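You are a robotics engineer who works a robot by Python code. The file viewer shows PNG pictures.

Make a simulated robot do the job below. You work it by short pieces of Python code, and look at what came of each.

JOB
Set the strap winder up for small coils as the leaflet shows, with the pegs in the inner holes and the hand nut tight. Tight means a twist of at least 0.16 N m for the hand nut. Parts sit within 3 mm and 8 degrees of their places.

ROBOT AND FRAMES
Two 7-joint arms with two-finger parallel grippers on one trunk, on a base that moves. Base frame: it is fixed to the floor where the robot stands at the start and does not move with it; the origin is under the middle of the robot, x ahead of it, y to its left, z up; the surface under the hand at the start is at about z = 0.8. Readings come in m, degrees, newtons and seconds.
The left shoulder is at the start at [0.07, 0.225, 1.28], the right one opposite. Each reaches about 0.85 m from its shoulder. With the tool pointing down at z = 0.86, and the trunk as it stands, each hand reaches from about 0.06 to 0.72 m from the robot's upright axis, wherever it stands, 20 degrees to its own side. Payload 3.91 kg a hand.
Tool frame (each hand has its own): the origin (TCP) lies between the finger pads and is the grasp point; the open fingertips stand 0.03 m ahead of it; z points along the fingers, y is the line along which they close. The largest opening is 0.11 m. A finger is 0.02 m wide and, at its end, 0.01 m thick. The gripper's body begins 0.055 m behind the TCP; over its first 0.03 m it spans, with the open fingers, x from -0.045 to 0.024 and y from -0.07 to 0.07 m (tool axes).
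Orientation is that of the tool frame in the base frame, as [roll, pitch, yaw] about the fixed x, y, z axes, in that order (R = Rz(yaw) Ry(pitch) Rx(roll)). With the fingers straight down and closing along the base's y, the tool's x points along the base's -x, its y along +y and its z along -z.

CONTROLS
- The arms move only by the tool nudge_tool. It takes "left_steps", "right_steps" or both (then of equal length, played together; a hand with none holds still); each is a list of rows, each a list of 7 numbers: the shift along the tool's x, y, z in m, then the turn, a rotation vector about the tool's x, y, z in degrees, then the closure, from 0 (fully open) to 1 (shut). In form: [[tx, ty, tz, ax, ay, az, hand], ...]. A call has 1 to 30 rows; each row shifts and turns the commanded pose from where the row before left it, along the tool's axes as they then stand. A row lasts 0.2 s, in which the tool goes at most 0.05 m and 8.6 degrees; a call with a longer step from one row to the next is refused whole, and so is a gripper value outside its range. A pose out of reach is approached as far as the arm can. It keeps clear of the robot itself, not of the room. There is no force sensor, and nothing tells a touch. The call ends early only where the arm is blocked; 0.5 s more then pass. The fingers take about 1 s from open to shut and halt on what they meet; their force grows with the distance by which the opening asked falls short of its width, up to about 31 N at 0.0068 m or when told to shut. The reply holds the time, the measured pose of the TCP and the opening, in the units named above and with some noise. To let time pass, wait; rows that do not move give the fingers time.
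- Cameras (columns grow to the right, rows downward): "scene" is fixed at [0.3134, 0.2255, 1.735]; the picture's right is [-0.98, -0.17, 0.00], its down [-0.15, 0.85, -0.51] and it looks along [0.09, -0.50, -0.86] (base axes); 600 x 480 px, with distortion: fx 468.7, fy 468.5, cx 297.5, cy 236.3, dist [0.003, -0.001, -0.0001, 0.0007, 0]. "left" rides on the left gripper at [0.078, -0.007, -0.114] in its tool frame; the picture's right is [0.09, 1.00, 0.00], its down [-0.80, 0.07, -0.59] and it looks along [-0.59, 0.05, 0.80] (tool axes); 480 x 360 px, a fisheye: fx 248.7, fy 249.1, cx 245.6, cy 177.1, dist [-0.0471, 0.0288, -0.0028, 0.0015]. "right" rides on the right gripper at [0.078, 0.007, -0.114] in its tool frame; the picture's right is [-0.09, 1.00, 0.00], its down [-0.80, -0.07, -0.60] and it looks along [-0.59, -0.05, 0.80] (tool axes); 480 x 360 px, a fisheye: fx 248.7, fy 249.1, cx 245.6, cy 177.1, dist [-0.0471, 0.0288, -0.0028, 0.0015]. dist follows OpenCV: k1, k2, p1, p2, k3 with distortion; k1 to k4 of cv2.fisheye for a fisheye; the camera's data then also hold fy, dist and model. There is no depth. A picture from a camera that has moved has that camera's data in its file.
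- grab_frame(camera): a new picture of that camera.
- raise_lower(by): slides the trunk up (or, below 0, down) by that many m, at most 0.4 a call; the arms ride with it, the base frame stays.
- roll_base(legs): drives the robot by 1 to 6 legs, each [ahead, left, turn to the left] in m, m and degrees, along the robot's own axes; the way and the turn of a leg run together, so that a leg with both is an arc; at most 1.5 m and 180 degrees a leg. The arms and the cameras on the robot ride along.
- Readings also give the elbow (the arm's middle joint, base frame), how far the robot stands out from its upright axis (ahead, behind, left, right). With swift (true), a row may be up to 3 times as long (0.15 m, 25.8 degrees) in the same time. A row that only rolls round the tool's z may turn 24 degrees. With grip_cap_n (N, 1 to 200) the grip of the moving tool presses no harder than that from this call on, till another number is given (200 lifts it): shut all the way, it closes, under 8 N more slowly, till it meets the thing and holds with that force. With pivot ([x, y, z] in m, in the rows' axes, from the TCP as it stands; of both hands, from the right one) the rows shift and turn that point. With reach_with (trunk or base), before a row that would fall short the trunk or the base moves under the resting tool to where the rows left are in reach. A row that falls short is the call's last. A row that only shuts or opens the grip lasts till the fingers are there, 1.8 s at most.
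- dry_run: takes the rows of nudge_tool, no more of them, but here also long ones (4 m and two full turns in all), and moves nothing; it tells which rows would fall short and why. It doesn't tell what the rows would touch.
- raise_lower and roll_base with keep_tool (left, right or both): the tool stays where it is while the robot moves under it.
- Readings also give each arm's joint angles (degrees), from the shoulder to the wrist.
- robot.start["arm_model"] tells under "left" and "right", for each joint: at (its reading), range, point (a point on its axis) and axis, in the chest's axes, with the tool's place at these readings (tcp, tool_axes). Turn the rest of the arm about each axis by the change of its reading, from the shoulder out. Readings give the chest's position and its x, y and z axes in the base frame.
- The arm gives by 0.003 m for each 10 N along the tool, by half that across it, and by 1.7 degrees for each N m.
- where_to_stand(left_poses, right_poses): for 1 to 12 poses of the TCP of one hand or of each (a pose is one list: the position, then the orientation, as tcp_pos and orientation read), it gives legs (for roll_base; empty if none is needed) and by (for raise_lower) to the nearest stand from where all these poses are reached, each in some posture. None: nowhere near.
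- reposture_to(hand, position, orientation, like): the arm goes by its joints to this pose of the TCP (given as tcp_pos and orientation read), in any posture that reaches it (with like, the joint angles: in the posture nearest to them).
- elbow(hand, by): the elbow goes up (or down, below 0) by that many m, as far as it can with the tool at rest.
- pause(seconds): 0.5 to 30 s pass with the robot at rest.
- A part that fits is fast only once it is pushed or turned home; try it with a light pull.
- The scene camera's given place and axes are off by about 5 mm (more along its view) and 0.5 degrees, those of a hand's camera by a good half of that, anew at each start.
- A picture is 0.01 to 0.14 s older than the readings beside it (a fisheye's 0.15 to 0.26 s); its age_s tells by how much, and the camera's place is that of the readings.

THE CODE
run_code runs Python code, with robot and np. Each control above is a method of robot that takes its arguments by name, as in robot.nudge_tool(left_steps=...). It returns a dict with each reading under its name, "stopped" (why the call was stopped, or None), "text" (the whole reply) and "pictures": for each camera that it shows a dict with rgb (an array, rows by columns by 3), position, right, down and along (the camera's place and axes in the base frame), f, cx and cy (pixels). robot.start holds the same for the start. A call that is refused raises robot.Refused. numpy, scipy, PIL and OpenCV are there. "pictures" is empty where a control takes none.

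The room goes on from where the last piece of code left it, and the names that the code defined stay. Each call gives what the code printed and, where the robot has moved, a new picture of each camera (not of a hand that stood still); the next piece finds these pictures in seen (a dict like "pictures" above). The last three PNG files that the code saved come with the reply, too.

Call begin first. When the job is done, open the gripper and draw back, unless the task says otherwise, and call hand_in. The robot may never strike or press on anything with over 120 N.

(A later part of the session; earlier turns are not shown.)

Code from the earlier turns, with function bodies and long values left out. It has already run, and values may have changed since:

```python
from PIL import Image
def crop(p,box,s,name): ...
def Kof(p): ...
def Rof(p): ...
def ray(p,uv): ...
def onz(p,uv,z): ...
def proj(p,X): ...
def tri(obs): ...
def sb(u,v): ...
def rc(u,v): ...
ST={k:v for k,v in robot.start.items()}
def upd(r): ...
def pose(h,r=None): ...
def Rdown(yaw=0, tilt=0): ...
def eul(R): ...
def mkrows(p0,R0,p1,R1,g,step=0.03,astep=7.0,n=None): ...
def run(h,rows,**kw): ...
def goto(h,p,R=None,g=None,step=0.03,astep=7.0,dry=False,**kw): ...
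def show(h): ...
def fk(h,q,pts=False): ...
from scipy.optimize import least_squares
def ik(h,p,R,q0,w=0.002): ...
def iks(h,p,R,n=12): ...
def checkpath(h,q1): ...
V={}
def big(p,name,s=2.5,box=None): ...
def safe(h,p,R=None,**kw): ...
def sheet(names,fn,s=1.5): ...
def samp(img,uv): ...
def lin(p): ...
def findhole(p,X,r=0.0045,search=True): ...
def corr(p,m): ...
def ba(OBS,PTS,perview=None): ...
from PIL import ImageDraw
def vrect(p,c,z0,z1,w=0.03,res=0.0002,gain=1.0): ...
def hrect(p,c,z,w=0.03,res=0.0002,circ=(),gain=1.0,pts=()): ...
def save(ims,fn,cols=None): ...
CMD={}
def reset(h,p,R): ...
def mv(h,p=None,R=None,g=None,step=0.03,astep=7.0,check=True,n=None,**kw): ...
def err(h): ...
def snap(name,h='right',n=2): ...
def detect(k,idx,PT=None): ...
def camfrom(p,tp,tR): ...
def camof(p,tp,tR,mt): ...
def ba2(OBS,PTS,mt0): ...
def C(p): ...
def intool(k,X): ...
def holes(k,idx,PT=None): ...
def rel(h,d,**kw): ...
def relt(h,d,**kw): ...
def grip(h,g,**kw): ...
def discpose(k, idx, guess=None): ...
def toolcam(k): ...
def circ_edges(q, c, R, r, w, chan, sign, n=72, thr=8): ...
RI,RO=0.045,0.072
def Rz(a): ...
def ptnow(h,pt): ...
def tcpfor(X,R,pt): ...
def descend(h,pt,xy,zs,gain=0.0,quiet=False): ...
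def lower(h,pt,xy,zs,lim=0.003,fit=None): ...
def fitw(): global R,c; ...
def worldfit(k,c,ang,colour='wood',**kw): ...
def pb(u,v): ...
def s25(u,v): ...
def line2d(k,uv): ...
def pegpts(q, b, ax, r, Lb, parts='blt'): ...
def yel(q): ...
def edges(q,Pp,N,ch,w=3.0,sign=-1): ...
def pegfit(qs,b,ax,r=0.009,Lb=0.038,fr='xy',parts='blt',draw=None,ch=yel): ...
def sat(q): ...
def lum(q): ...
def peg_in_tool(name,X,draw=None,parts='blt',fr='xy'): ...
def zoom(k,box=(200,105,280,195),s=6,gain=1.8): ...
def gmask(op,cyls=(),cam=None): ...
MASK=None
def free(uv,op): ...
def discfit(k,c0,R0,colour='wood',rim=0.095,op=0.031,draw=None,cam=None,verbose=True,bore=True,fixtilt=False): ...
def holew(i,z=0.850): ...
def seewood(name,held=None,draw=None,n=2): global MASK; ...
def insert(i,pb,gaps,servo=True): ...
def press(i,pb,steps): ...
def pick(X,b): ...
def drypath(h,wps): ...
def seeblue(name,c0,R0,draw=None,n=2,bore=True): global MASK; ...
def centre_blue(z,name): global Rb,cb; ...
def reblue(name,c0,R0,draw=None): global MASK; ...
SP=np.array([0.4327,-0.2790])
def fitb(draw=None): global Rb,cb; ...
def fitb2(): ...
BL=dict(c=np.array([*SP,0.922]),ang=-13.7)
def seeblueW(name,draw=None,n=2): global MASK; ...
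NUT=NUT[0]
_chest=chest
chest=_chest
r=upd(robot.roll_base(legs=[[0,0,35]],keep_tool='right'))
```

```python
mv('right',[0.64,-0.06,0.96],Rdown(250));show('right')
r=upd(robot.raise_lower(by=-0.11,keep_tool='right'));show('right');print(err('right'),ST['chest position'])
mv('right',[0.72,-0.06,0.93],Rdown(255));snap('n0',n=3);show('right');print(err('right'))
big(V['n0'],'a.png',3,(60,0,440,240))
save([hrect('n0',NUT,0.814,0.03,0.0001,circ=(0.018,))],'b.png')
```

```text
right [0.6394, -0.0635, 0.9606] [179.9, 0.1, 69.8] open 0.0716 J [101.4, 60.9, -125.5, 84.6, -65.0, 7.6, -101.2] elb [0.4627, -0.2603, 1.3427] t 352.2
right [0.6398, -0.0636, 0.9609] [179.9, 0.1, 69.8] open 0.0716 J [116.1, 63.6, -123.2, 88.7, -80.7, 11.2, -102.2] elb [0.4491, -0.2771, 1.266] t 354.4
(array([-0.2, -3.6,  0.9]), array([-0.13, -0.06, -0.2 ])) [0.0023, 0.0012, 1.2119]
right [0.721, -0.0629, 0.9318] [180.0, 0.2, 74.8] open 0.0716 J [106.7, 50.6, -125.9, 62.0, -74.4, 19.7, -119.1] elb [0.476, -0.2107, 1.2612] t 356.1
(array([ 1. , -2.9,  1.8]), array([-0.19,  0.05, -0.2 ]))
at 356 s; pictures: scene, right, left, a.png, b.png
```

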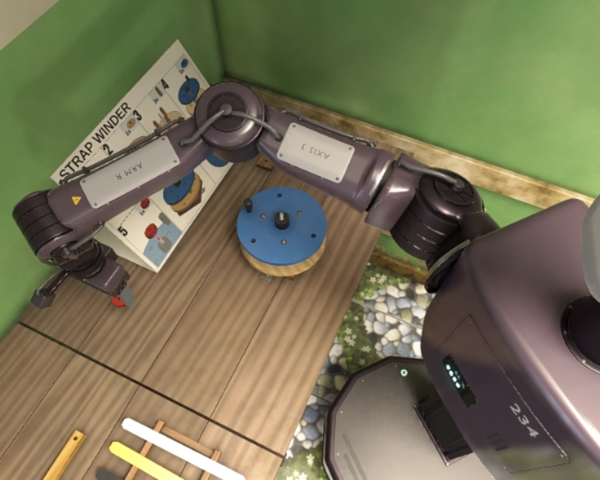

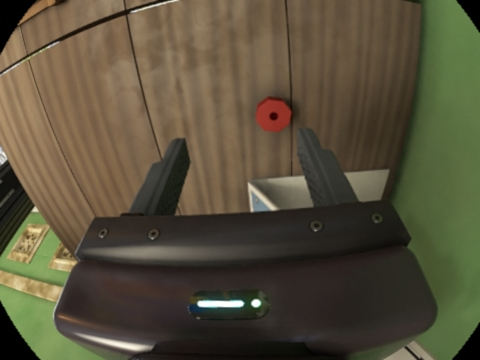

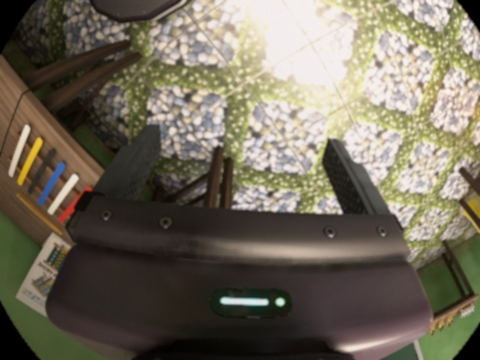

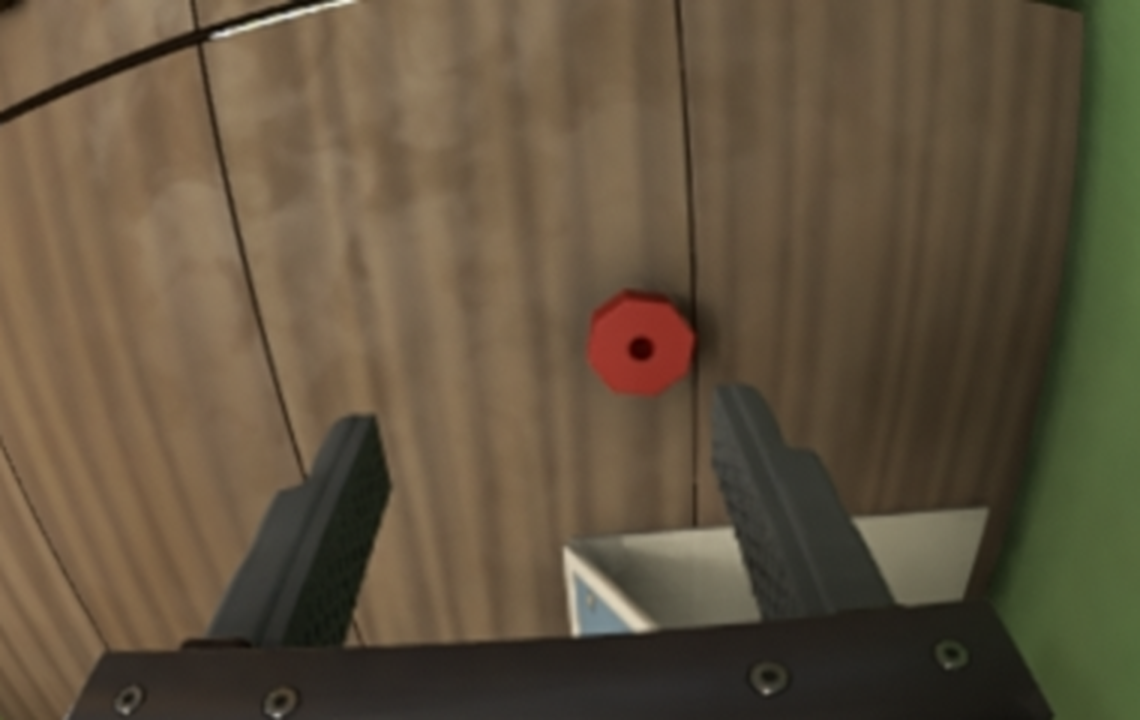

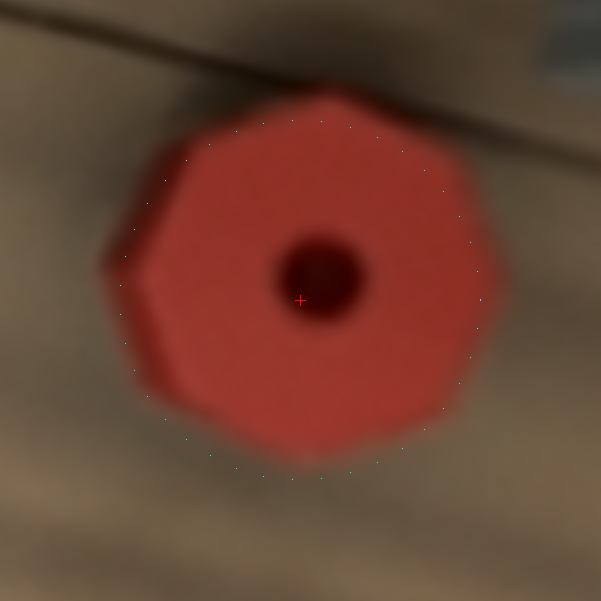

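```python
NUT=np.array([0.7447,-0.0878,0.814])
mv('right',[NUT[0]-0.001,NUT[1]+0.003,0.90],Rdown(245.5),g=0.5);snap('n1',n=3)
mv('right',[NUT[0]-0.001,NUT[1]+0.003,0.86],step=0.015);snap('n2',n=3);show('right');print(err('right'))
def nuthole(q,X):
    q=dict(q);g=q['rgb'].copy();g[...,1]=0;g[...,2]=0;q['rgb']=g
    return findhole(q,X,0.0045)
o=[(C(k),nuthole(C(k),NUT)[0]) for k in('n0','n1','n2')];print(tri(o),[nuthole(C(k),NUT)[1] for k in('n0','n1','n2')])
print(tri(o+[(C('w3'),nuthole(C('w3'),NUT)[0]),(C('g6'),nuthole(C('g6'),NUT)[0])]))
save([hrect('n2',NUT,z,0.03,0.0001,circ=(0.0185,)) for z in(0.800,0.814)],'b.png')
big(V['n2'],'a.png',6,(160,60,320,190))
```

```text
right [0.7441, -0.0875, 0.8607] [179.9, 0.1, 65.4] open 0.0549 J [94.8, 47.3, -125.3, 49.4, -66.7, 22.5, -114.6] elb [0.4852, -0.1917, 1.2176] t 359.2
(array([ 0.4, -2.7,  0.7]), array([-0.13, -0.05, -0.1 ]))
(array([ 0.7449, -0.0859,  0.8172]), [array([-0.1, -0.7]), array([-0.2,  0.2]), array([0.5, 0.7])]) [np.float64(0.004108333333333337), np.float64(0.004261111111111114), np.float64(0.0043583333333333365)]
(array([ 0.745 , -0.0849,  0.8188]), [array([-0.2, -1. ]), array([-0.7, -0.1]), array([-0.1,  0.6]), array([-0.2, -0.5]), array([-0.3, -0. ])])
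at 359 s; pictures: scene, right, b.png, a.png
```

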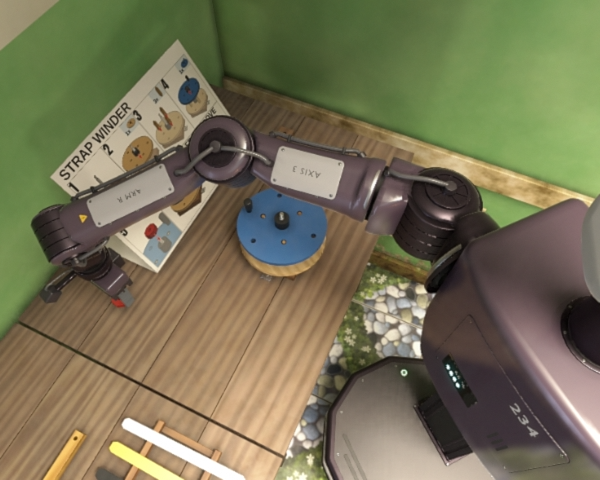

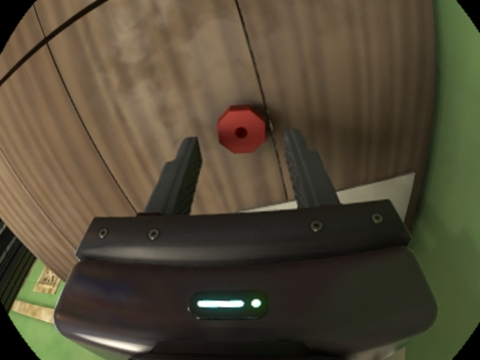

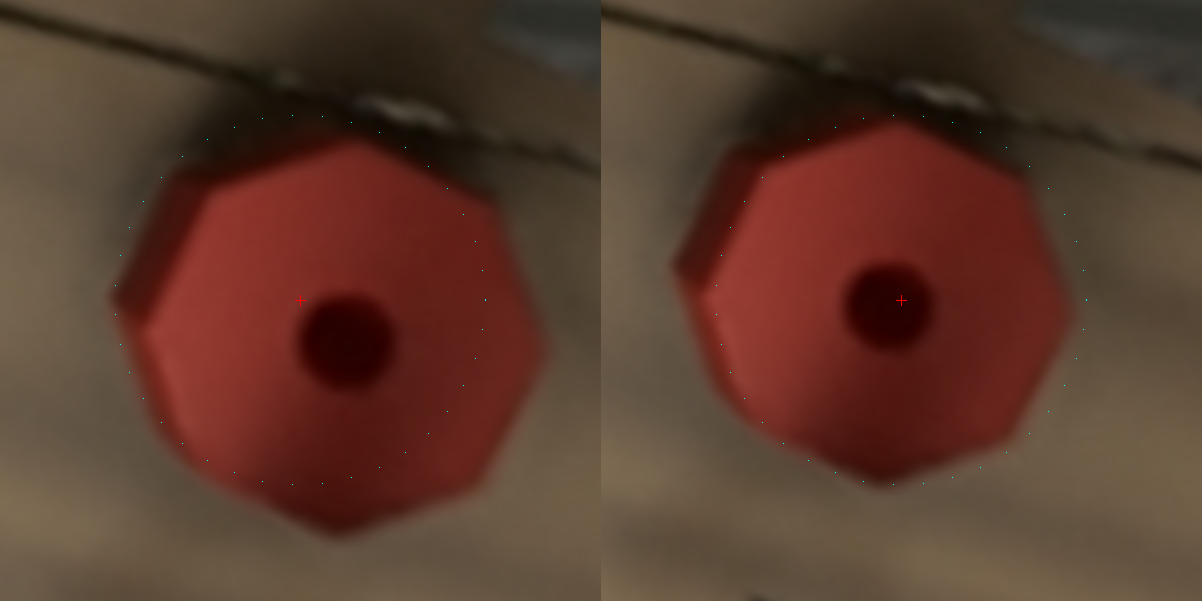

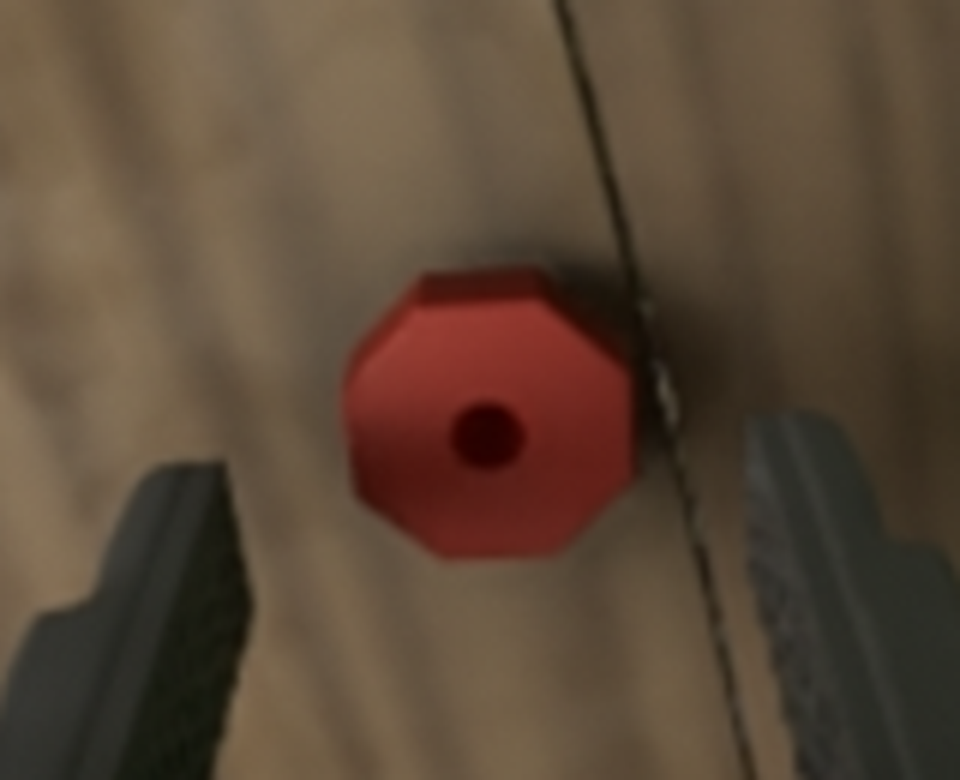

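```python
def red(q):
    g=q['rgb'].astype(float);return g[...,0]-g[...,1]
def nutfit(k,c0,a0,rf=0.0174,H=0.012,fr='xya',draw=None,skip=(),verbose=True,hole=True):
    # tool frame; c0: centre of the top face; a0: angle of a flat's normal
    q=toolcam(k);x=np.r_[c0,np.radians(a0),rf,H];idx=[dict(x=0,y=1,z=2,a=3,r=4,H=5)[c] for c in fr]
    ch=red(q);Rr=q['rgb'][...,0].astype(float)
    A0=x[3]+np.arange(8)*np.pi/4;near=[(q['position'][:2]-x[:2])@[np.cos(a),np.sin(a)]>rf+0.003 for a in A0]
    use=[i for i in range(8) if not any(abs((np.degrees(A0[i])-s+180)%360-180)<23 for s in skip)]
    def pts(x):
        Pp=[];N=[]
        for i in use:
            a=x[3]+i*np.pi/4;n=np.array([np.cos(a),np.sin(a),0]);t=np.array([-n[1],n[0],0])
            for s in np.linspace(-0.28,0.28,6): Pp.append(x[:3]+x[4]*(n+s*t)+[0,0,x[5]*near[i]]);N.append(n)
        return np.array(Pp),np.array(N)
    def hp(x):
        th=np.linspace(0,2*np.pi,16,endpoint=False);n=np.c_[np.cos(th),np.sin(th),0*th];return x[:3]+0.0044*n,n
    for it in range(4):
        e,n,ok=edges(q,*pts(x),ch,6 if it==0 else 2.5);e2,n2,ok2=edges(q,*hp(x),Rr,4 if it==0 else 2.5,sign=1)
        def f(y):
            z=x.copy();z[idx]=y;r=(((proj(q,pts(z)[0])-e)*n).sum(1))[ok]
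            if hole and ok2.sum()>10 and it>0: r2=(((proj(q,hp(z)[0])-e2)*n2).sum(1))[ok2];r=np.r_[r,r2-np.median(r2)]
            return r
        s=least_squares(f,x[idx],x_scale=np.array([.001,.001,.001,.05,.001,.001])[idx],loss='soft_l1' if it==0 else 'cauchy',f_scale=0.3);x[idx]=s.x
    if verbose: print('nut',np.round(x[:3]*1e3,2),'ang %.1f'%np.degrees(x[3]),'rf,H',np.round(x[4:]*1e3,2),'mad %.2f n %d'%(np.median(np.abs(s.fun)),len(s.fun)))
    if draw:
        u0=proj(q,x[:3]).round().astype(int)-45;im=Image.fromarray(q['rgb']).crop((*u0,*(u0+90))).resize((720,720),Image.BICUBIC);dr=ImageDraw.Draw(im)
        for u in (proj(q,np.r_[pts(x)[0],hp(x)[0]])-u0+.5)*8: dr.ellipse([u[0]-1.5,u[1]-1.5,u[0]+1.5,u[1]+1.5],fill='cyan')
        for u in (np.r_[e[ok],e2[ok2]]-u0+.5)*8: dr.ellipse([u[0]-1.5,u[1]-1.5,u[0]+1.5,u[1]+1.5],fill='yellow')
        im.save(draw)
    return x[:3].copy(),np.degrees(x[3])
NUT[2]=0.812
for k in('n1','n2'): cn,an=nutfit(k,intool(k,NUT),0,fr='xyarH')
d=np.array([cn[0],cn[1]-0.00025,0.016]);mv('right',CMD['right'][0]+CMD['right'][1]@d,CMD['right'][1]@Rz(an),step=0.008)
snap('n3',n=3);cn,an=nutfit('n3',intool('n3',NUT)*[0,0,1],0,fr='xyarH',draw='a.png');show('right')
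```

```text
nut [-0.22 -1.   88.8 ] ang 0.8 rf,H [17.46  0.52] mad 0.09 n 64
nut [ 0.13 -0.47 48.7 ] ang 1.4 rf,H [17.32  0.86] mad 0.13 n 60
nut [-0.6 -0.5 32.4] ang -0.9 rf,H [17.45 11.44] mad 0.20 n 63
right [0.7443, -0.0882, 0.8444] [-180.0, 0.2, 64.2] open 0.0549 J [92.2, 46.3, -124.9, 47.5, -65.1, 22.9, -113.4] elb [0.485, -0.1878, 1.2099] t 360.7
at 361 s; pictures: scene, right, a.png
```

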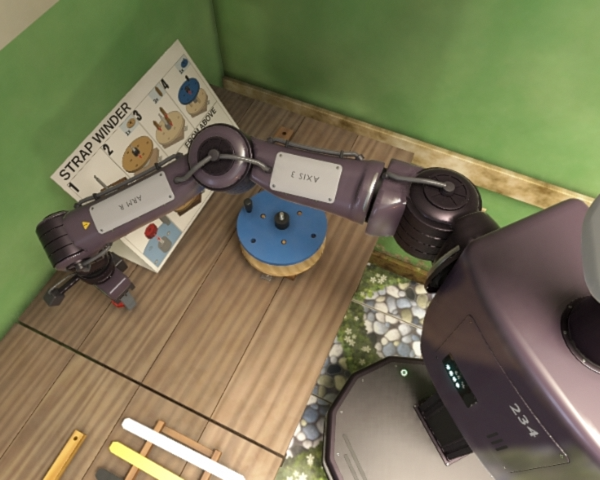

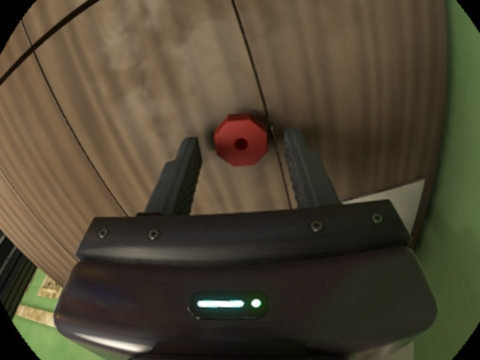

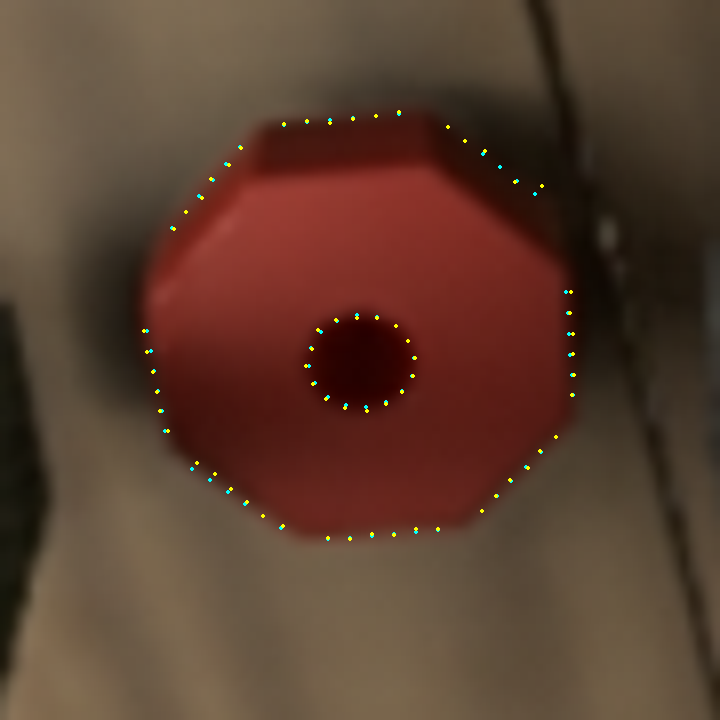

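```python
d=np.array([cn[0],cn[1]-0.00025,0.0115]);mv('right',CMD['right'][0]+CMD['right'][1]@d,CMD['right'][1]@Rz(an),step=0.004)
snap('n4',n=3);cn,an=nutfit('n4',intool('n4',NUT)*[0,0,1],0,fr='xya');nutfit('n4',cn,0,fr='xyza');show('right')
if np.hypot(cn[0],cn[1]-0.00025)>0.0007:
    relt('right',[0.8*cn[0],0.8*(cn[1]-0.00025),0]);snap('n4',n=3);cn,an=nutfit('n4',cn*[0,0,1],0,fr='xya')
grip('right',1.0);snap('n5',n=3);cn,an=nutfit('n5',cn,0,fr='xya',skip=(90,-90));show('right')
rel('right',[0,0,0.02],step=0.005);rel('right',[0,0,0.06]);snap('n6',n=3);cn,an=nutfit('n6',cn,0,fr='xya',skip=(90,-90),draw='a.png');nutfit('n6',cn,0,fr='xyza',skip=(90,-90));show('right')
```

```text
nut [-0.46  0.04 22.6 ] ang -1.3 rf,H [17.4 12. ] mad 0.27 n 64
nut [ 0.23  0.13 21.24] ang 1.4 rf,H [17.4 12. ] mad 0.18 n 64
right [0.743, -0.0877, 0.8346] [-180.0, 0.4, 64.7] open 0.0549 J [90.7, 45.8, -125.0, 46.7, -63.9, 23.1, -113.6] elb [0.4864, -0.1809, 1.2016] t 362.0
nut [-0.45 -0.39 22.6 ] ang -3.2 rf,H [17.4 12. ] mad 0.23 n 52
right [0.744, -0.0899, 0.8338] [180.0, 0.0, 65.1] open 0.0324 J [90.7, 46.1, -124.9, 46.8, -63.6, 23.2, -114.0] elb [0.4846, -0.1848, 1.2041] t 363.9
nut [-0.43 -0.48 22.6 ] ang -0.3 rf,H [17.4 12. ] mad 0.18 n 51
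nut [ 0.1  -0.39 21.53] ang -0.6 rf,H [17.4 12. ] mad 0.15 n 51
right [0.7439, -0.0882, 0.9138] [180.0, 0.0, 65.1] open 0.0324 J [101.8, 49.4, -124.8, 52.7, -73.4, 21.6, -115.9] elb [0.4778, -0.2046, 1.2416] t 367.2
at 367 s; pictures: scene, right, a.png
```

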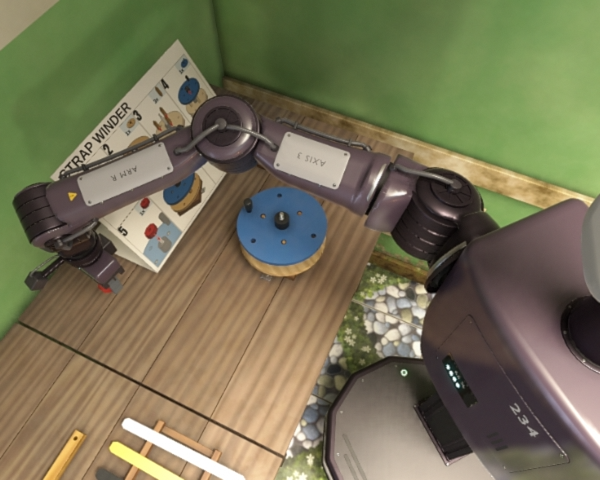

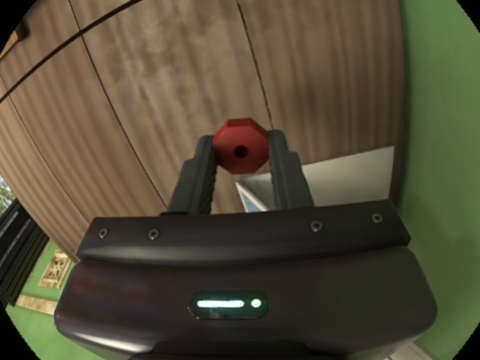

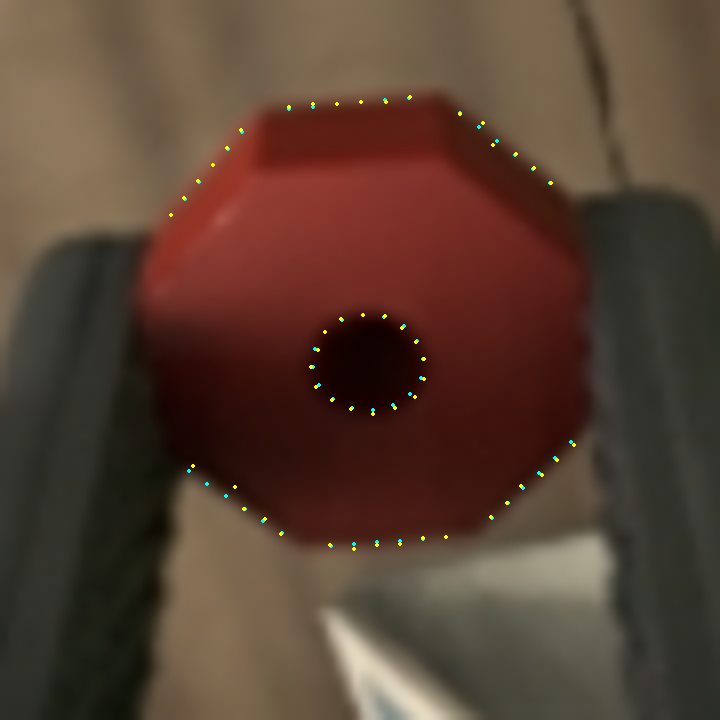

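```python
ks=[k for k in V if V[k].get('h')=='right' and 'tp' in V[k] and not k.startswith('n')]
good=[]
for k in ks:
    uv=proj(C(k),NUT)
    if 8<uv[0]<472 and 8<uv[1]<330:
        g=V[k]['rgb'][int(uv[1]),int(uv[0])].astype(int)
        if g[0]>1.8*g[1]: good.append(k);print(k,uv,C(k)['position']-NUT)
save([vrect(k,NUT,0.775,0.845,0.03,0.00015,gain=1.3) for k in good[:8]],'a.png',4)
o=[]
for k in good:
    h=nuthole(C(k),NUT+[0,0,0.003])
    if h is not None and h[2]<0.0006: o.append((C(k),h[0]));print(k,h[1:])
print(tri(o))
```

```text
b1 [418.5837 242.056 ] [-0.4613 -0.4041  0.3013]
w3 [ 60.9686 102.1757] [-0.2745 -0.05    0.2828]
c8 [ 27.0098 114.6328] [-0.2545 -0.0354  0.2011]
sp2 [14.5352 84.4224] [-0.2597 -0.2525  0.2811]
g0 [12.0572 91.7122] [-0.2426 -0.0332  0.1826]
g4 [12.0632 95.9042] [-0.2423 -0.0371  0.1821]
g5 [71.8278 76.0639] [-0.2534 -0.0531  0.3124]
g6 [71.828  76.0103] [-0.2533 -0.053   0.3123]
L1 [452.5558 174.2821] [-0.3493 -0.391   0.3329]
w3 (np.float64(0.0037805555555555587), np.float64(0.0001265197663150835), np.float64(22.346001131914583))
c8 (np.float64(0.003936111111111115), np.float64(0.0001716999978983762), np.float64(24.226232220655227))
sp2 (np.float64(0.003502777777777781), np.float64(0.00020409876754770023), np.float64(20.84070366081015))
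g0 (np.float64(0.0039333333333333356), np.float64(0.00016996447483352362), np.float64(26.76101052966566))
g4 (np.float64(0.00395277777777778), np.float64(0.00014218413283950448), np.float64(25.327109984196213))
g5 (np.float64(0.0039027777777777806), np.float64(0.00010663978853450917), np.float64(23.759424960898833))
g6 (np.float64(0.0038722222222222257), np.float64(0.00016257831191480787), np.float64(22.800517058781065))
L1 (np.float64(0.003533333333333337), np.float64(0.0003351237411040158), np.float64(14.772467394704556))
(array([ 0.7439, -0.0847,  0.8194]), [array([ 0.1, -0.3]), array([-0.5, -0.1]), array([-0.5,  0.4]), array([ 0.1, -0.3]), array([ 0.9, -0.3]), array([0.1, 0.2]), array([0. , 0.1]), array([-0.1,  0.2])])
at 367 s; pictures: a.png
```

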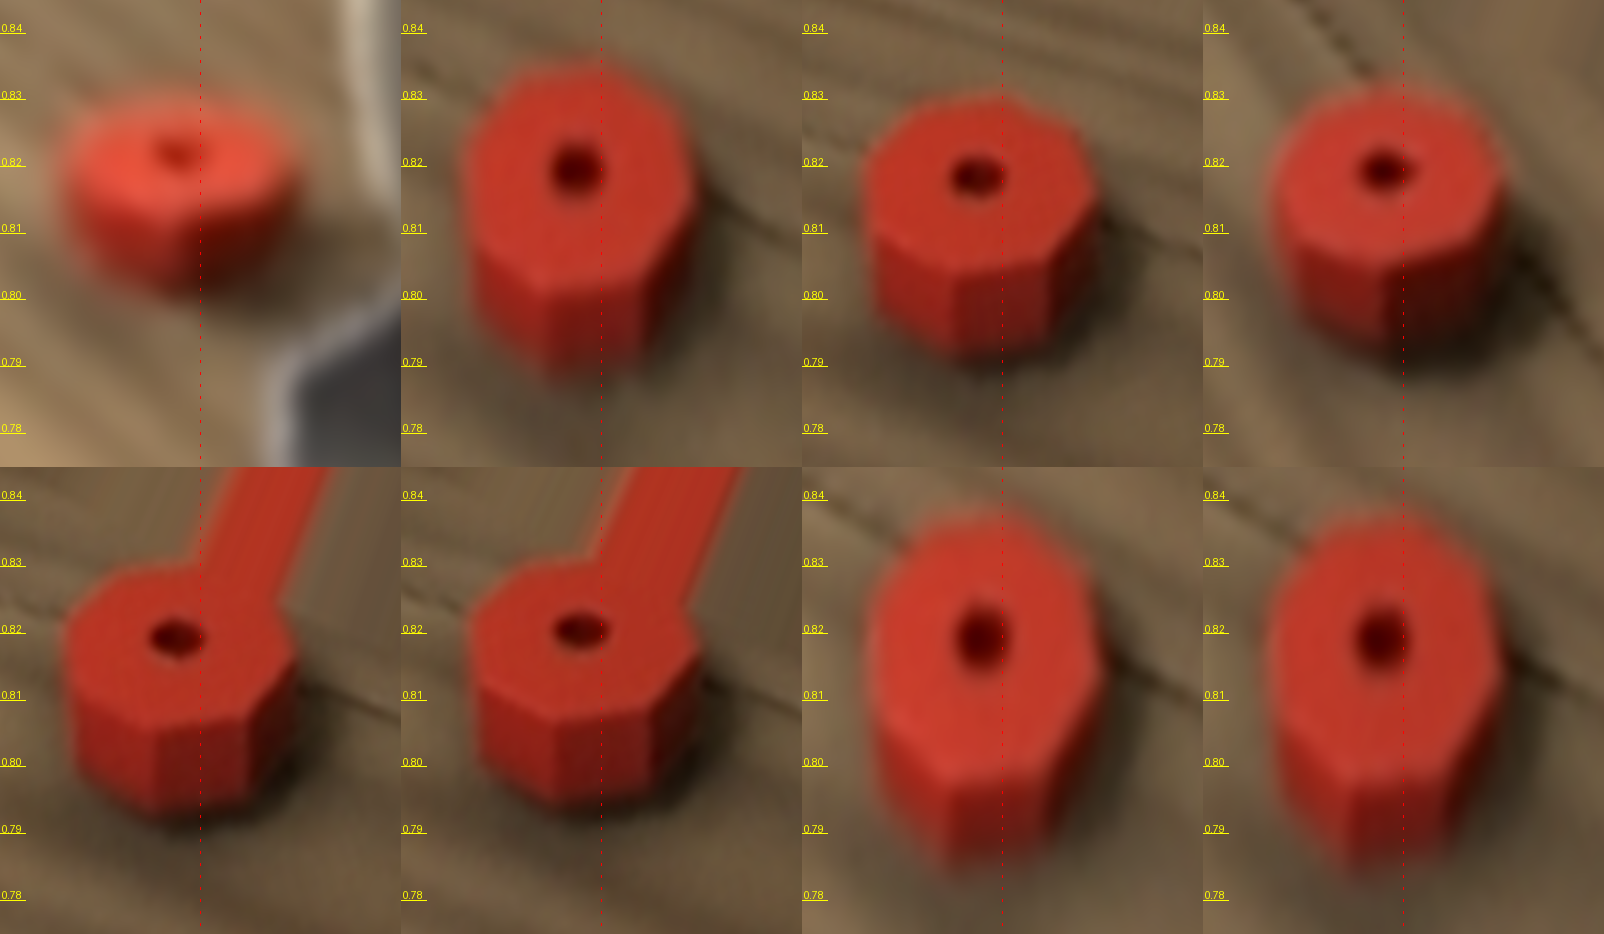

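```python
N2=np.array([0.66,0.0])
mv('right',[*N2,0.91],Rdown(245));mv('right',[*N2,0.845],step=0.015)
for z in(0.838,0.835,0.833,0.8315):
    mv('right',[*N2,z],step=0.003);upd(robot.pause(seconds=0.5));print(z,ST['right_tcp_pos'],*err('right'))
grip('right',0.5);rel('right',[0,0,0.025],step=0.01);snap('m0',n=3)
for i,y in enumerate((155,65)):
    mv('right',[*N2,0.86],Rdown(y));snap('m%d'%(i+1),n=3)
X0=np.r_[N2+0.0037*np.array([np.cos(np.radians(65)),np.sin(np.radians(65))]),0.819]
o=[(C(k),nuthole(C(k),X0)[0]) for k in('m0','m1','m2')];X,e=tri(o);print(X,e,[nuthole(C(k),X)[1] for k in('m0','m1','m2')])
for k in('m0','m1','m2'): nutfit(k,intool(k,X),0,rf=0.0166,fr='xyarH')
show('right')
```

```text
0.838 [0.6614, -0.002, 0.8397] [ 1.4 -2.   1.7] [-0.  -0.   0.1]
0.835 [0.6598, -0.0023, 0.8364] [-0.2 -2.3  1.4] [-0.  -0.   0.1]
0.833 [0.6603, -0.0026, 0.8335] [ 0.3 -2.6  0.5] [-0.  -0.   0.1]
0.8315 [0.6602, -0.0024, 0.833] [ 0.2 -2.4  1.5] [ 0.05 -0.13  0.1 ]
[0.661  0.0004 0.8185] [array([0.6, 0.1]), array([-0.4,  0.3]), array([ 0.4, -0.3])] [np.float64(0.004283333333333335), np.float64(0.004477777777777782), np.float64(0.004225000000000004)]
nut [ 4.57 -0.19 38.75] ang -1.0 rf,H [16.56  1.26] mad 0.15 n 61
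nut [-1.02 -3.45 44.83] ang -0.5 rf,H [17.26  0.34] mad 0.16 n 64
nut [-3.06 -0.75 43.23] ang 0.1 rf,H [16.65 10.72] mad 0.14 n 59
right [0.6596, -0.0018, 0.8617] [179.9, -0.3, -115.1] open 0.055 J [89.8, 52.0, -106.3, 72.8, -74.2, 4.6, 81.5] elb [0.4797, -0.2141, 1.2046] t 384.3
at 384 s; pictures: scene, right
```

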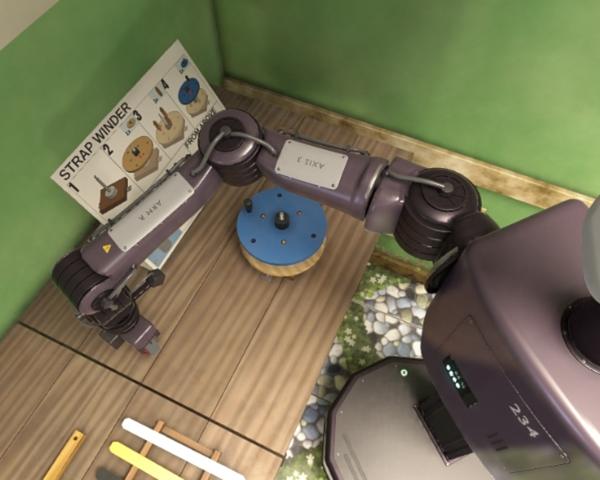

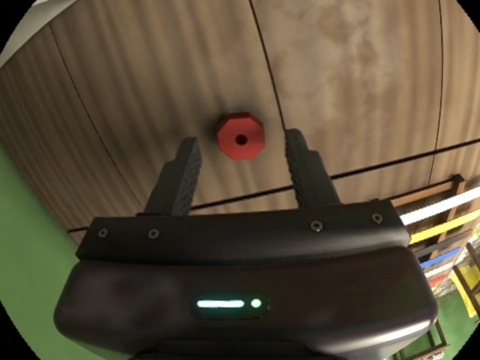

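```python
RF=0.01663;ZN=0.8183
def nutz(name):
    p=snap(name,n=3);return (p['tp'][2]+CMD['right'][0][2]+0.0012)/2-ZN
cn,an=nutfit('m2',intool('m2',X),0,rf=RF,fr='xya')
d=np.array([cn[0],cn[1]-0.0001,0.015]);mv('right',CMD['right'][0]+CMD['right'][1]@d,CMD['right'][1]@Rz(an),step=0.008)
cn,an=nutfit('m3',[0,0,nutz('m3')],0,rf=RF,fr='xya');nutfit('m3',cn,0,rf=RF,fr='xyza')
d=np.array([cn[0]*0.8,(cn[1]-0.0001)*0.8,0.012]);mv('right',CMD['right'][0]+CMD['right'][1]@d,step=0.004)
for i in range(4):
    cn,an=nutfit('m4',[0,0,nutz('m4')],0,rf=RF,fr='xya');nutfit('m4',cn,0,rf=RF,fr='xyza')
    if np.hypot(cn[0],cn[1])<0.0005: break
    relt('right',[0.7*cn[0],0.7*cn[1],0])
grip('right',1.0);zt=nutz('m5');cn,an=nutfit('m5',[0,0,zt],0,rf=RF,fr='xya',skip=(90,-90));show('right')
rel('right',[0,0,0.02],step=0.005);rel('right',[0,0,0.08]);snap('m6',n=3);cn,an=nutfit('m6',cn,0,rf=RF,fr='xya',skip=(90,-90),draw='a.png');nutfit('m6',cn,0,rf=RF,fr='xyza',skip=(90,-90));show('right')
```

```text
nut [-3.15 -0.75 43.23] ang -0.2 rf,H [16.63 12.  ] mad 0.17 n 59
nut [ 0.38  0.43 27.7 ] ang -0.7 rf,H [16.63 12.  ] mad 0.16 n 59
nut [-0.06  0.38 28.5 ] ang -0.1 rf,H [16.63 12.  ] mad 0.16 n 59
nut [-0.59  0.7  16.45] ang -0.1 rf,H [16.63 12.  ] mad 0.17 n 63
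nut [-0.39  0.72 16.13] ang 0.1 rf,H [16.63 12.  ] mad 0.16 n 63
nut [ 0.32  0.38 15.85] ang -0.8 rf,H [16.63 12.  ] mad 0.21 n 62
nut [-0.91  0.33 17.68] ang -0.3 rf,H [16.63 12.  ] mad 0.17 n 59
nut [ 0.44  0.28 16.  ] ang -0.2 rf,H [16.63 12.  ] mad 0.29 n 51
right [0.6611, 0.0015, 0.8344] [179.9, 0.2, -115.0] open 0.0327 J [86.4, 50.7, -106.4, 70.3, -70.7, 4.3, 80.6] elb [0.4801, -0.2067, 1.1919] t 389.8
nut [ 0.48  0.37 16.  ] ang 3.5 rf,H [16.63 12.  ] mad 0.24 n 50
nut [-1.29  0.24 19.1 ] ang 1.0 rf,H [16.63 12.  ] mad 0.17 n 51
right [0.6603, -0.0002, 0.9362] [179.9, 0.2, -115.0] open 0.0327 J [106.7, 51.7, -119.0, 77.8, -76.4, 13.4, 85.1] elb [0.4771, -0.2165, 1.2604] t 392.8
at 393 s; pictures: scene, right, a.png
```

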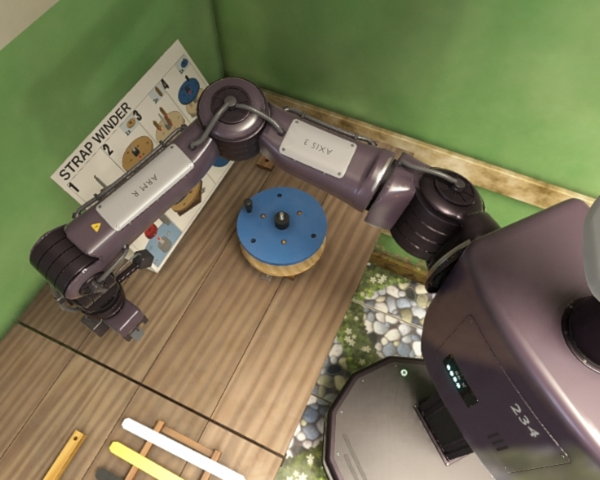

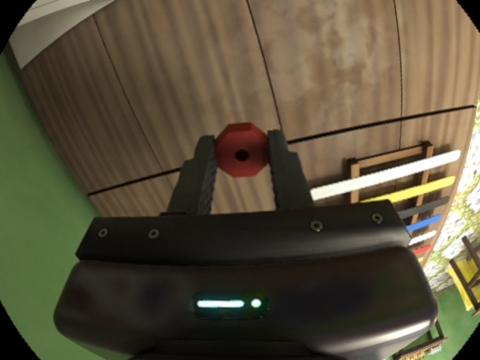

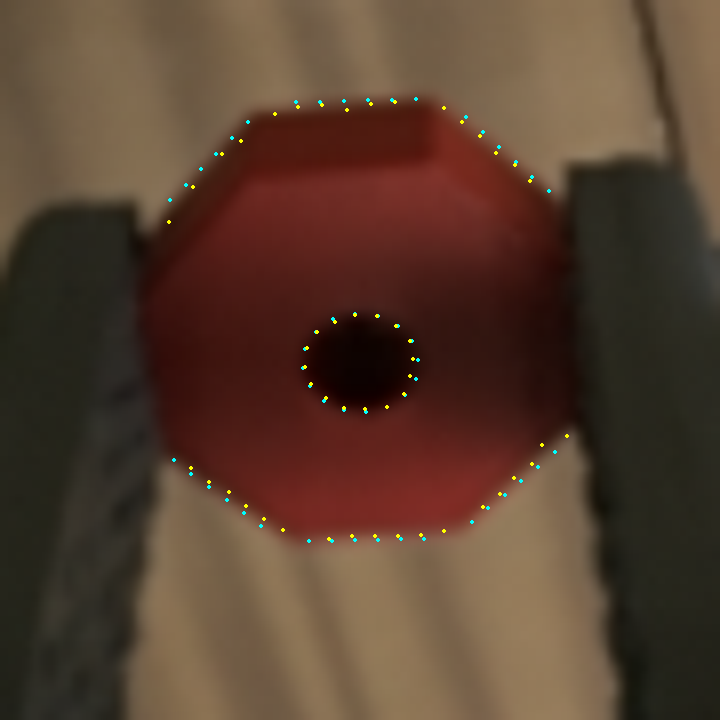

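```python
mv('right',[0.62,-0.03,0.96],Rdown(150))
r=upd(robot.raise_lower(by=0.09,keep_tool='right'));show('right')
mv('right',[0.54,-0.09,1.02],Rdown(160))
r=upd(robot.roll_base(legs=[[0,0,-34.7]],keep_tool='right'));show('right');print(ST['robot x, y, heading'],err('right'))
mv('right',[*SP,1.02],Rdown(290));show('right')
mv('right',[*SP,0.995]);show('right');print(err('right'))
c,R=seeblueW('u0','a.png',n=3)
```

```text
right [0.6194, -0.0329, 0.9631] [179.9, 0.0, -30.3] open 0.0327 J [109.4, 57.6, -132.0, 90.7, -64.4, 9.8, 6.9] elb [0.4637, -0.2513, 1.3446] t 398.1
right [0.5398, -0.0895, 1.0239] [-180.0, 0.0, -20.0] open 0.0327 J [106.4, 18.7, -117.3, 82.7, -70.0, 18.0, -6.0] elb [0.3534, -0.3005, 1.3745] t 404.9
[-0.0012, 0.0, 0.7] (array([-0.2,  0.5,  3.9]), array([ 0., -0.,  0.]))
right [0.4325, -0.2805, 1.0238] [180.0, -0.2, 109.9] open 0.0327 J [123.2, 56.7, -133.5, 114.5, -69.2, 10.0, -146.5] elb [0.229, -0.4685, 1.3832] t 409.6
right [0.4342, -0.2801, 0.998] [180.0, -0.1, 109.8] open 0.0327 J [117.1, 56.8, -131.8, 112.6, -67.3, 6.4, -147.6] elb [0.2364, -0.4658, 1.3679] t 410.9
(array([ 1.5, -1.1,  3. ]), array([ 0.09,  0.03, -0.2 ]))
u0 hub tool [ 1.8  -0.56 75.47] world [ 432.8 -278.2  922.6] ang -14.26 axis tool [-0.42 -0.33]
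at 411 s; pictures: scene, right, left, a.png
```

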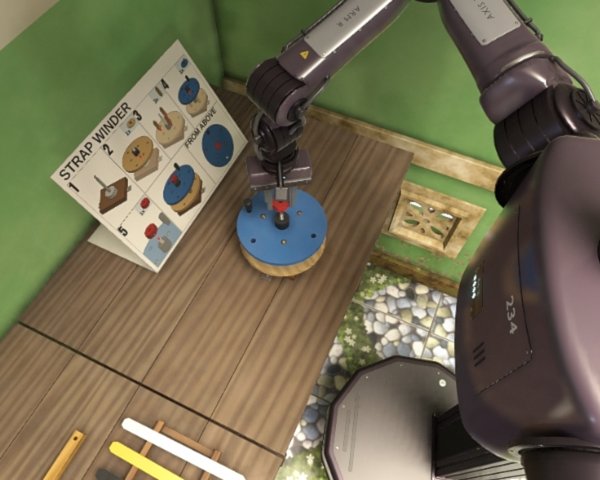

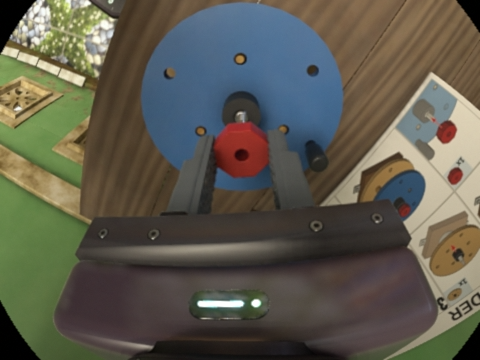

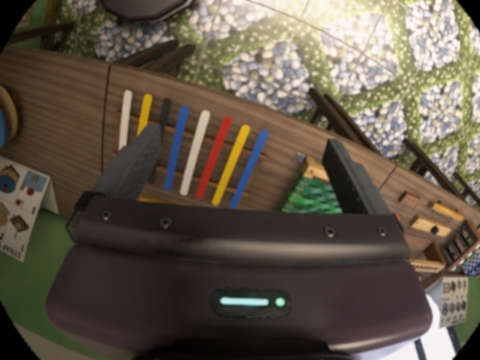

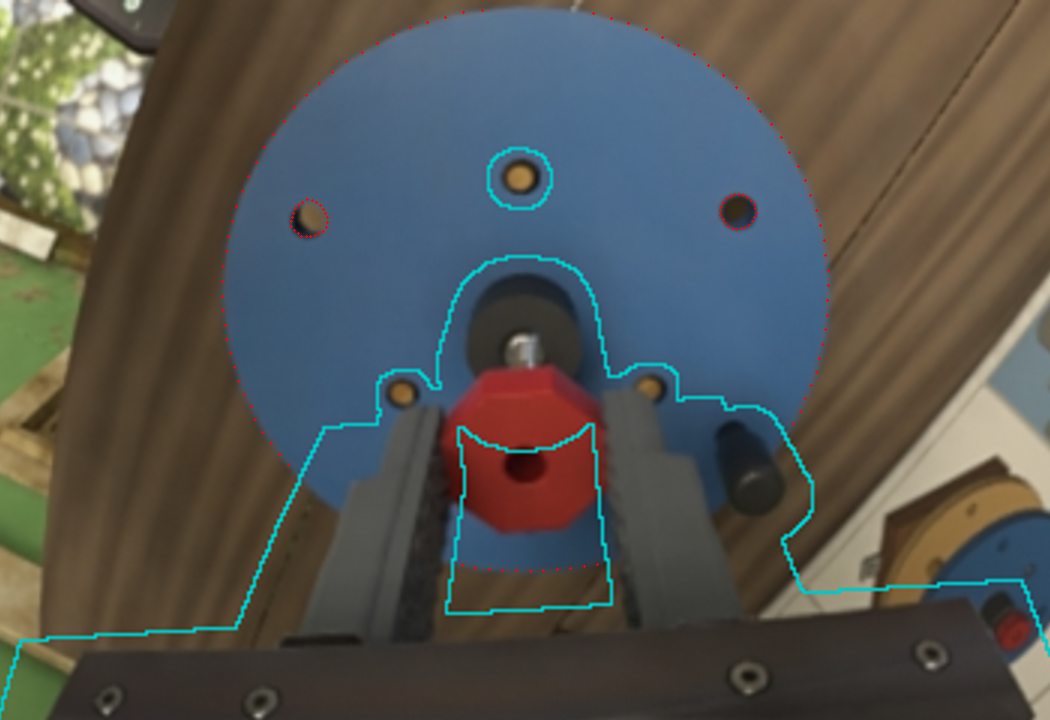

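```python
_discfit=discfit
def seeblueW(name,draw=None,n=2,verbose=True):
    global MASK
    p=snap(name,n=n);c0=intool(name,BL['c']);R0=p['tR'].T@Rz(BL['ang'])@np.diag([1.,-1,-1]);q=toolcam(name);cr=c0+R0@[0.083,0,0.022]
    MASK=gmask(ST['right_opening'],[(q,c0+R0@[0,0,0.022],c0,0.017),(q,cr,cr-[0,0,0.036],0.011),(q,np.array([0,0,0.028]),np.array([0,0,0.016]),0.019)])
    g=q['rgb'].astype(float);b=np.clip(g[...,2]-0.4*g[...,0],0,255);q['rgb']=np.dstack([0*b,0*b,b]).astype(float)
    q2=dict(q);q2['rgb']=q['rgb'].round().astype(np.uint8)
    c,R=discfit(name,c0,R0,'blue',draw=draw,bore=False,verbose=False,cam=q2 if draw else q);MASK=None
    W=p['tR']@R;BL['ang']=np.degrees(np.arctan2(W[1,0],W[0,0]))
    if verbose: print(name,'hub tool',np.round(c*1e3,2),'world',np.round((p['tp']+p['tR']@c)*1e3,1),'ang %.2f'%BL['ang'],'axis tool',np.round(np.degrees(R[:2,2]),2),'cmderr',*err('right'))
    return c,R
NB=np.array([0.00045,0.0003,0.034])
for gp in(0.028,0.022,0.020,None):
    c,R=seeblueW('u1',n=3,draw='a.png' if gp is None else None);d=c-NB
    if gp: relt('right',[0.8*d[0],0.8*d[1],d[2]-gp],step=0.005)
print(d*1e3)
```

```text
u1 hub tool [ 1.74 -0.98 75.17] world [ 432.4 -278.5  923. ] ang -14.04 axis tool [-0.27  0.04] cmderr [ 1.3 -1.   3.2] [ 0.19  0.07 -0.2 ]
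u1 hub tool [ 0.83 -0.01 61.68] world [ 432.9 -279.2  923.3] ang -14.03 axis tool [-0.36 -0.02] cmderr [ 1.9 -1.8  3.2] [ 0.19  0.07 -0.2 ]
u1 hub tool [ 0.23  0.64 57.  ] world [ 432.8 -279.4  922.6] ang -14.02 axis tool [-0.33 -0.02] cmderr [ 1.3 -1.8  3.5] [ 0.19  0.07 -0.2 ]
u1 hub tool [ 0.02  0.4  54.59] world [ 432.9 -279.6  922.7] ang -14.10 axis tool [-0.33  0.03] cmderr [ 1.2 -1.5  4.2] [ 0.09  0.03 -0.2 ]
[-0.4266  0.1009 20.5889]
at 416 s; pictures: scene, right, a.png
```

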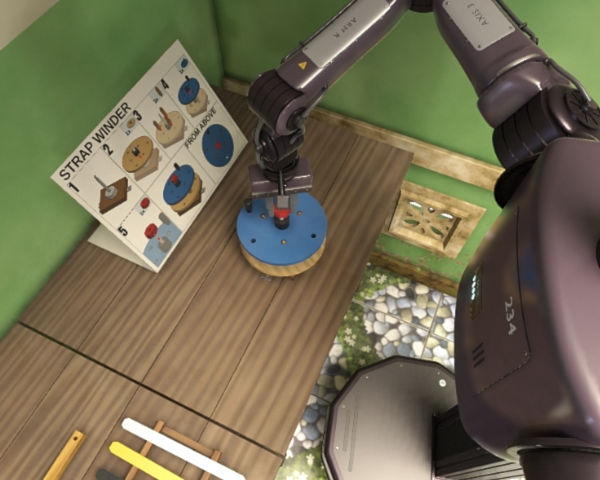

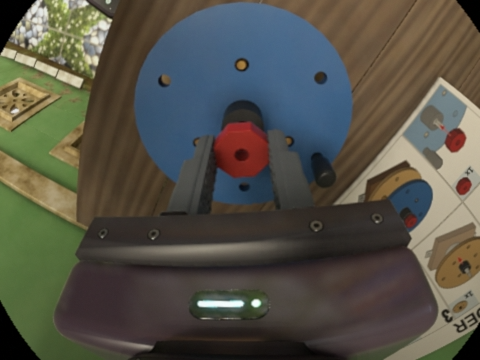

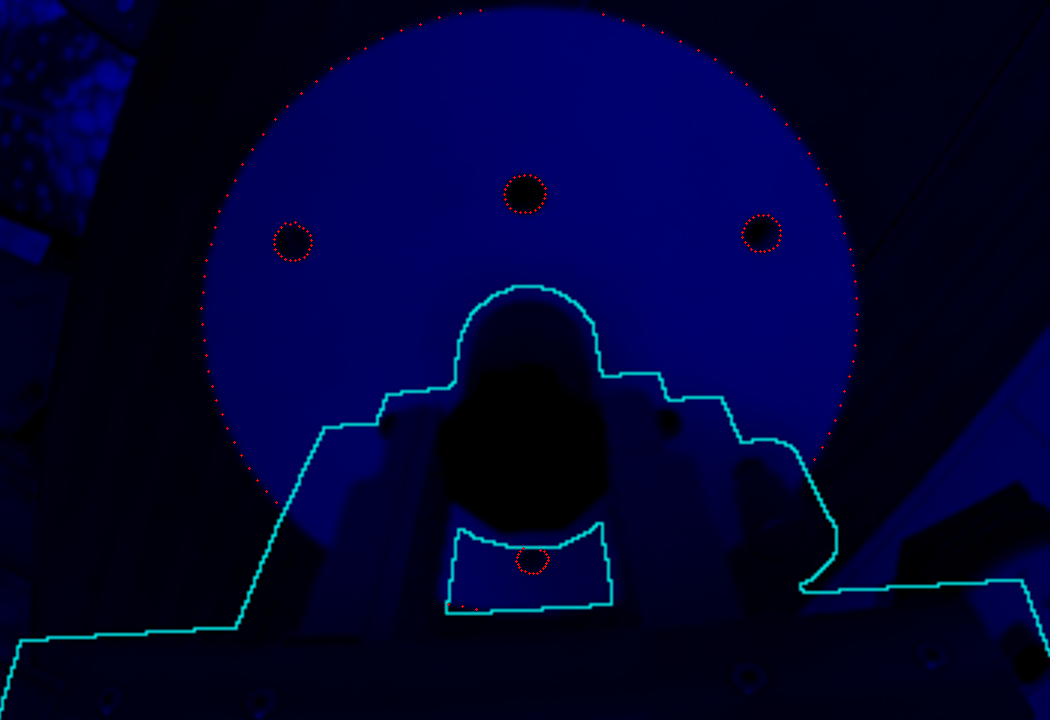

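```python
def yawc(): R=CMD['right'][1];return np.degrees(np.arctan2(-R[1,0],-R[0,0]))
def state(name='u2',nut=True):
    c,R=seeblueW(name,n=2,verbose=False);d=c-NB;lag=0.9227+c[2]-CMD['right'][0][2];s=''
    if nut:
        q=toolcam(name);h=nuthole(q,[0.00045,0.0003,0.016]);s='hole px '+str(np.round(h[0],2))
    e=err('right')
    print('yaw %.1f gap %.2f lat %s lag %.2f disc ang %.2f axis %s err %s %s open %.4f'%(yawc(),d[2]*1e3,np.round(d[:2]*1e3,2),lag*1e3,BL['ang'],np.round(np.degrees(R[:2,2]),2),e[0],e[1],ST['right_opening']),s)
    return d,lag
d,lag=state()
for i in range(8):
    relt('right',[0.5*d[0],0.5*d[1],0.0015],step=0.002);d,lag=state()
    if lag>0.0055: break
```

```text
yaw -70.0 gap 20.59 lat [-0.43  0.07] lag 4.15 disc ang -14.10 axis [-0.33  0.06] err [ 1.2 -1.5  4.2] [ 0.19  0.07 -0.2 ] open 0.0327 hole px [241.17 154.58]
yaw -70.0 gap 18.74 lat [ 0.47 -0.4 ] lag 3.80 disc ang -14.08 axis [-0.28 -0.08] err [ 1.9 -1.9  3.2] [ 0.19  0.07 -0.2 ] open 0.0327 hole px [241.25 154.6 ]
yaw -70.0 gap 17.75 lat [ 0.35 -0.63] lag 4.31 disc ang -14.08 axis [-0.36 -0.01] err [ 2.4 -2.   3.9] [ 0.09  0.03 -0.2 ] open 0.0327 hole px [241.24 154.6 ]
yaw -70.0 gap 15.97 lat [0.07 0.21] lag 4.03 disc ang -14.13 axis [-0.36  0.05] err [ 1.6 -0.3  4.3] [ 0.09  0.03 -0.2 ] open 0.0327 hole px [241.18 154.49]
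yaw -70.0 gap 14.35 lat [-0.18  0.14] lag 3.91 disc ang -14.11 axis [-0.23 -0.01] err [ 0.5 -0.3  3.3] [ 0.09  0.03 -0.2 ] open 0.0327 hole px [241.04 154.51]
yaw -70.0 gap 12.73 lat [-0.28 -0.02] lag 3.79 disc ang -14.08 axis [-0.28  0.05] err [ 0.6 -1.1  4.3] [ 0.09  0.03 -0.2 ] open 0.0327 hole px [241.11 154.56]
yaw -70.0 gap 11.13 lat [ 0.59 -0.05] lag 3.69 disc ang -14.07 axis [-0.22  0.11] err [ 1.9 -1.3  3.7] [ 0.19  0.07 -0.2 ] open 0.0327 hole px [241.11 154.58]
yaw -70.0 gap 9.52 lat [ 0.44 -0.1 ] lag 3.58 disc ang -14.09 axis [-0.27  0.02] err [ 2.1 -1.4  3.9] [ 0.09  0.03 -0.2 ] open 0.0327 hole px [241.09 154.59]
yaw -70.0 gap 8.44 lat [0.05 0.08] lag 4.00 disc ang -14.12 axis [-0.26  0.01] err [ 1.4 -0.4  3.5] [ 0.19  0.07 -0.2 ] open 0.0327 hole px [241.16 154.6 ]
at 425 s; pictures: scene, right
```

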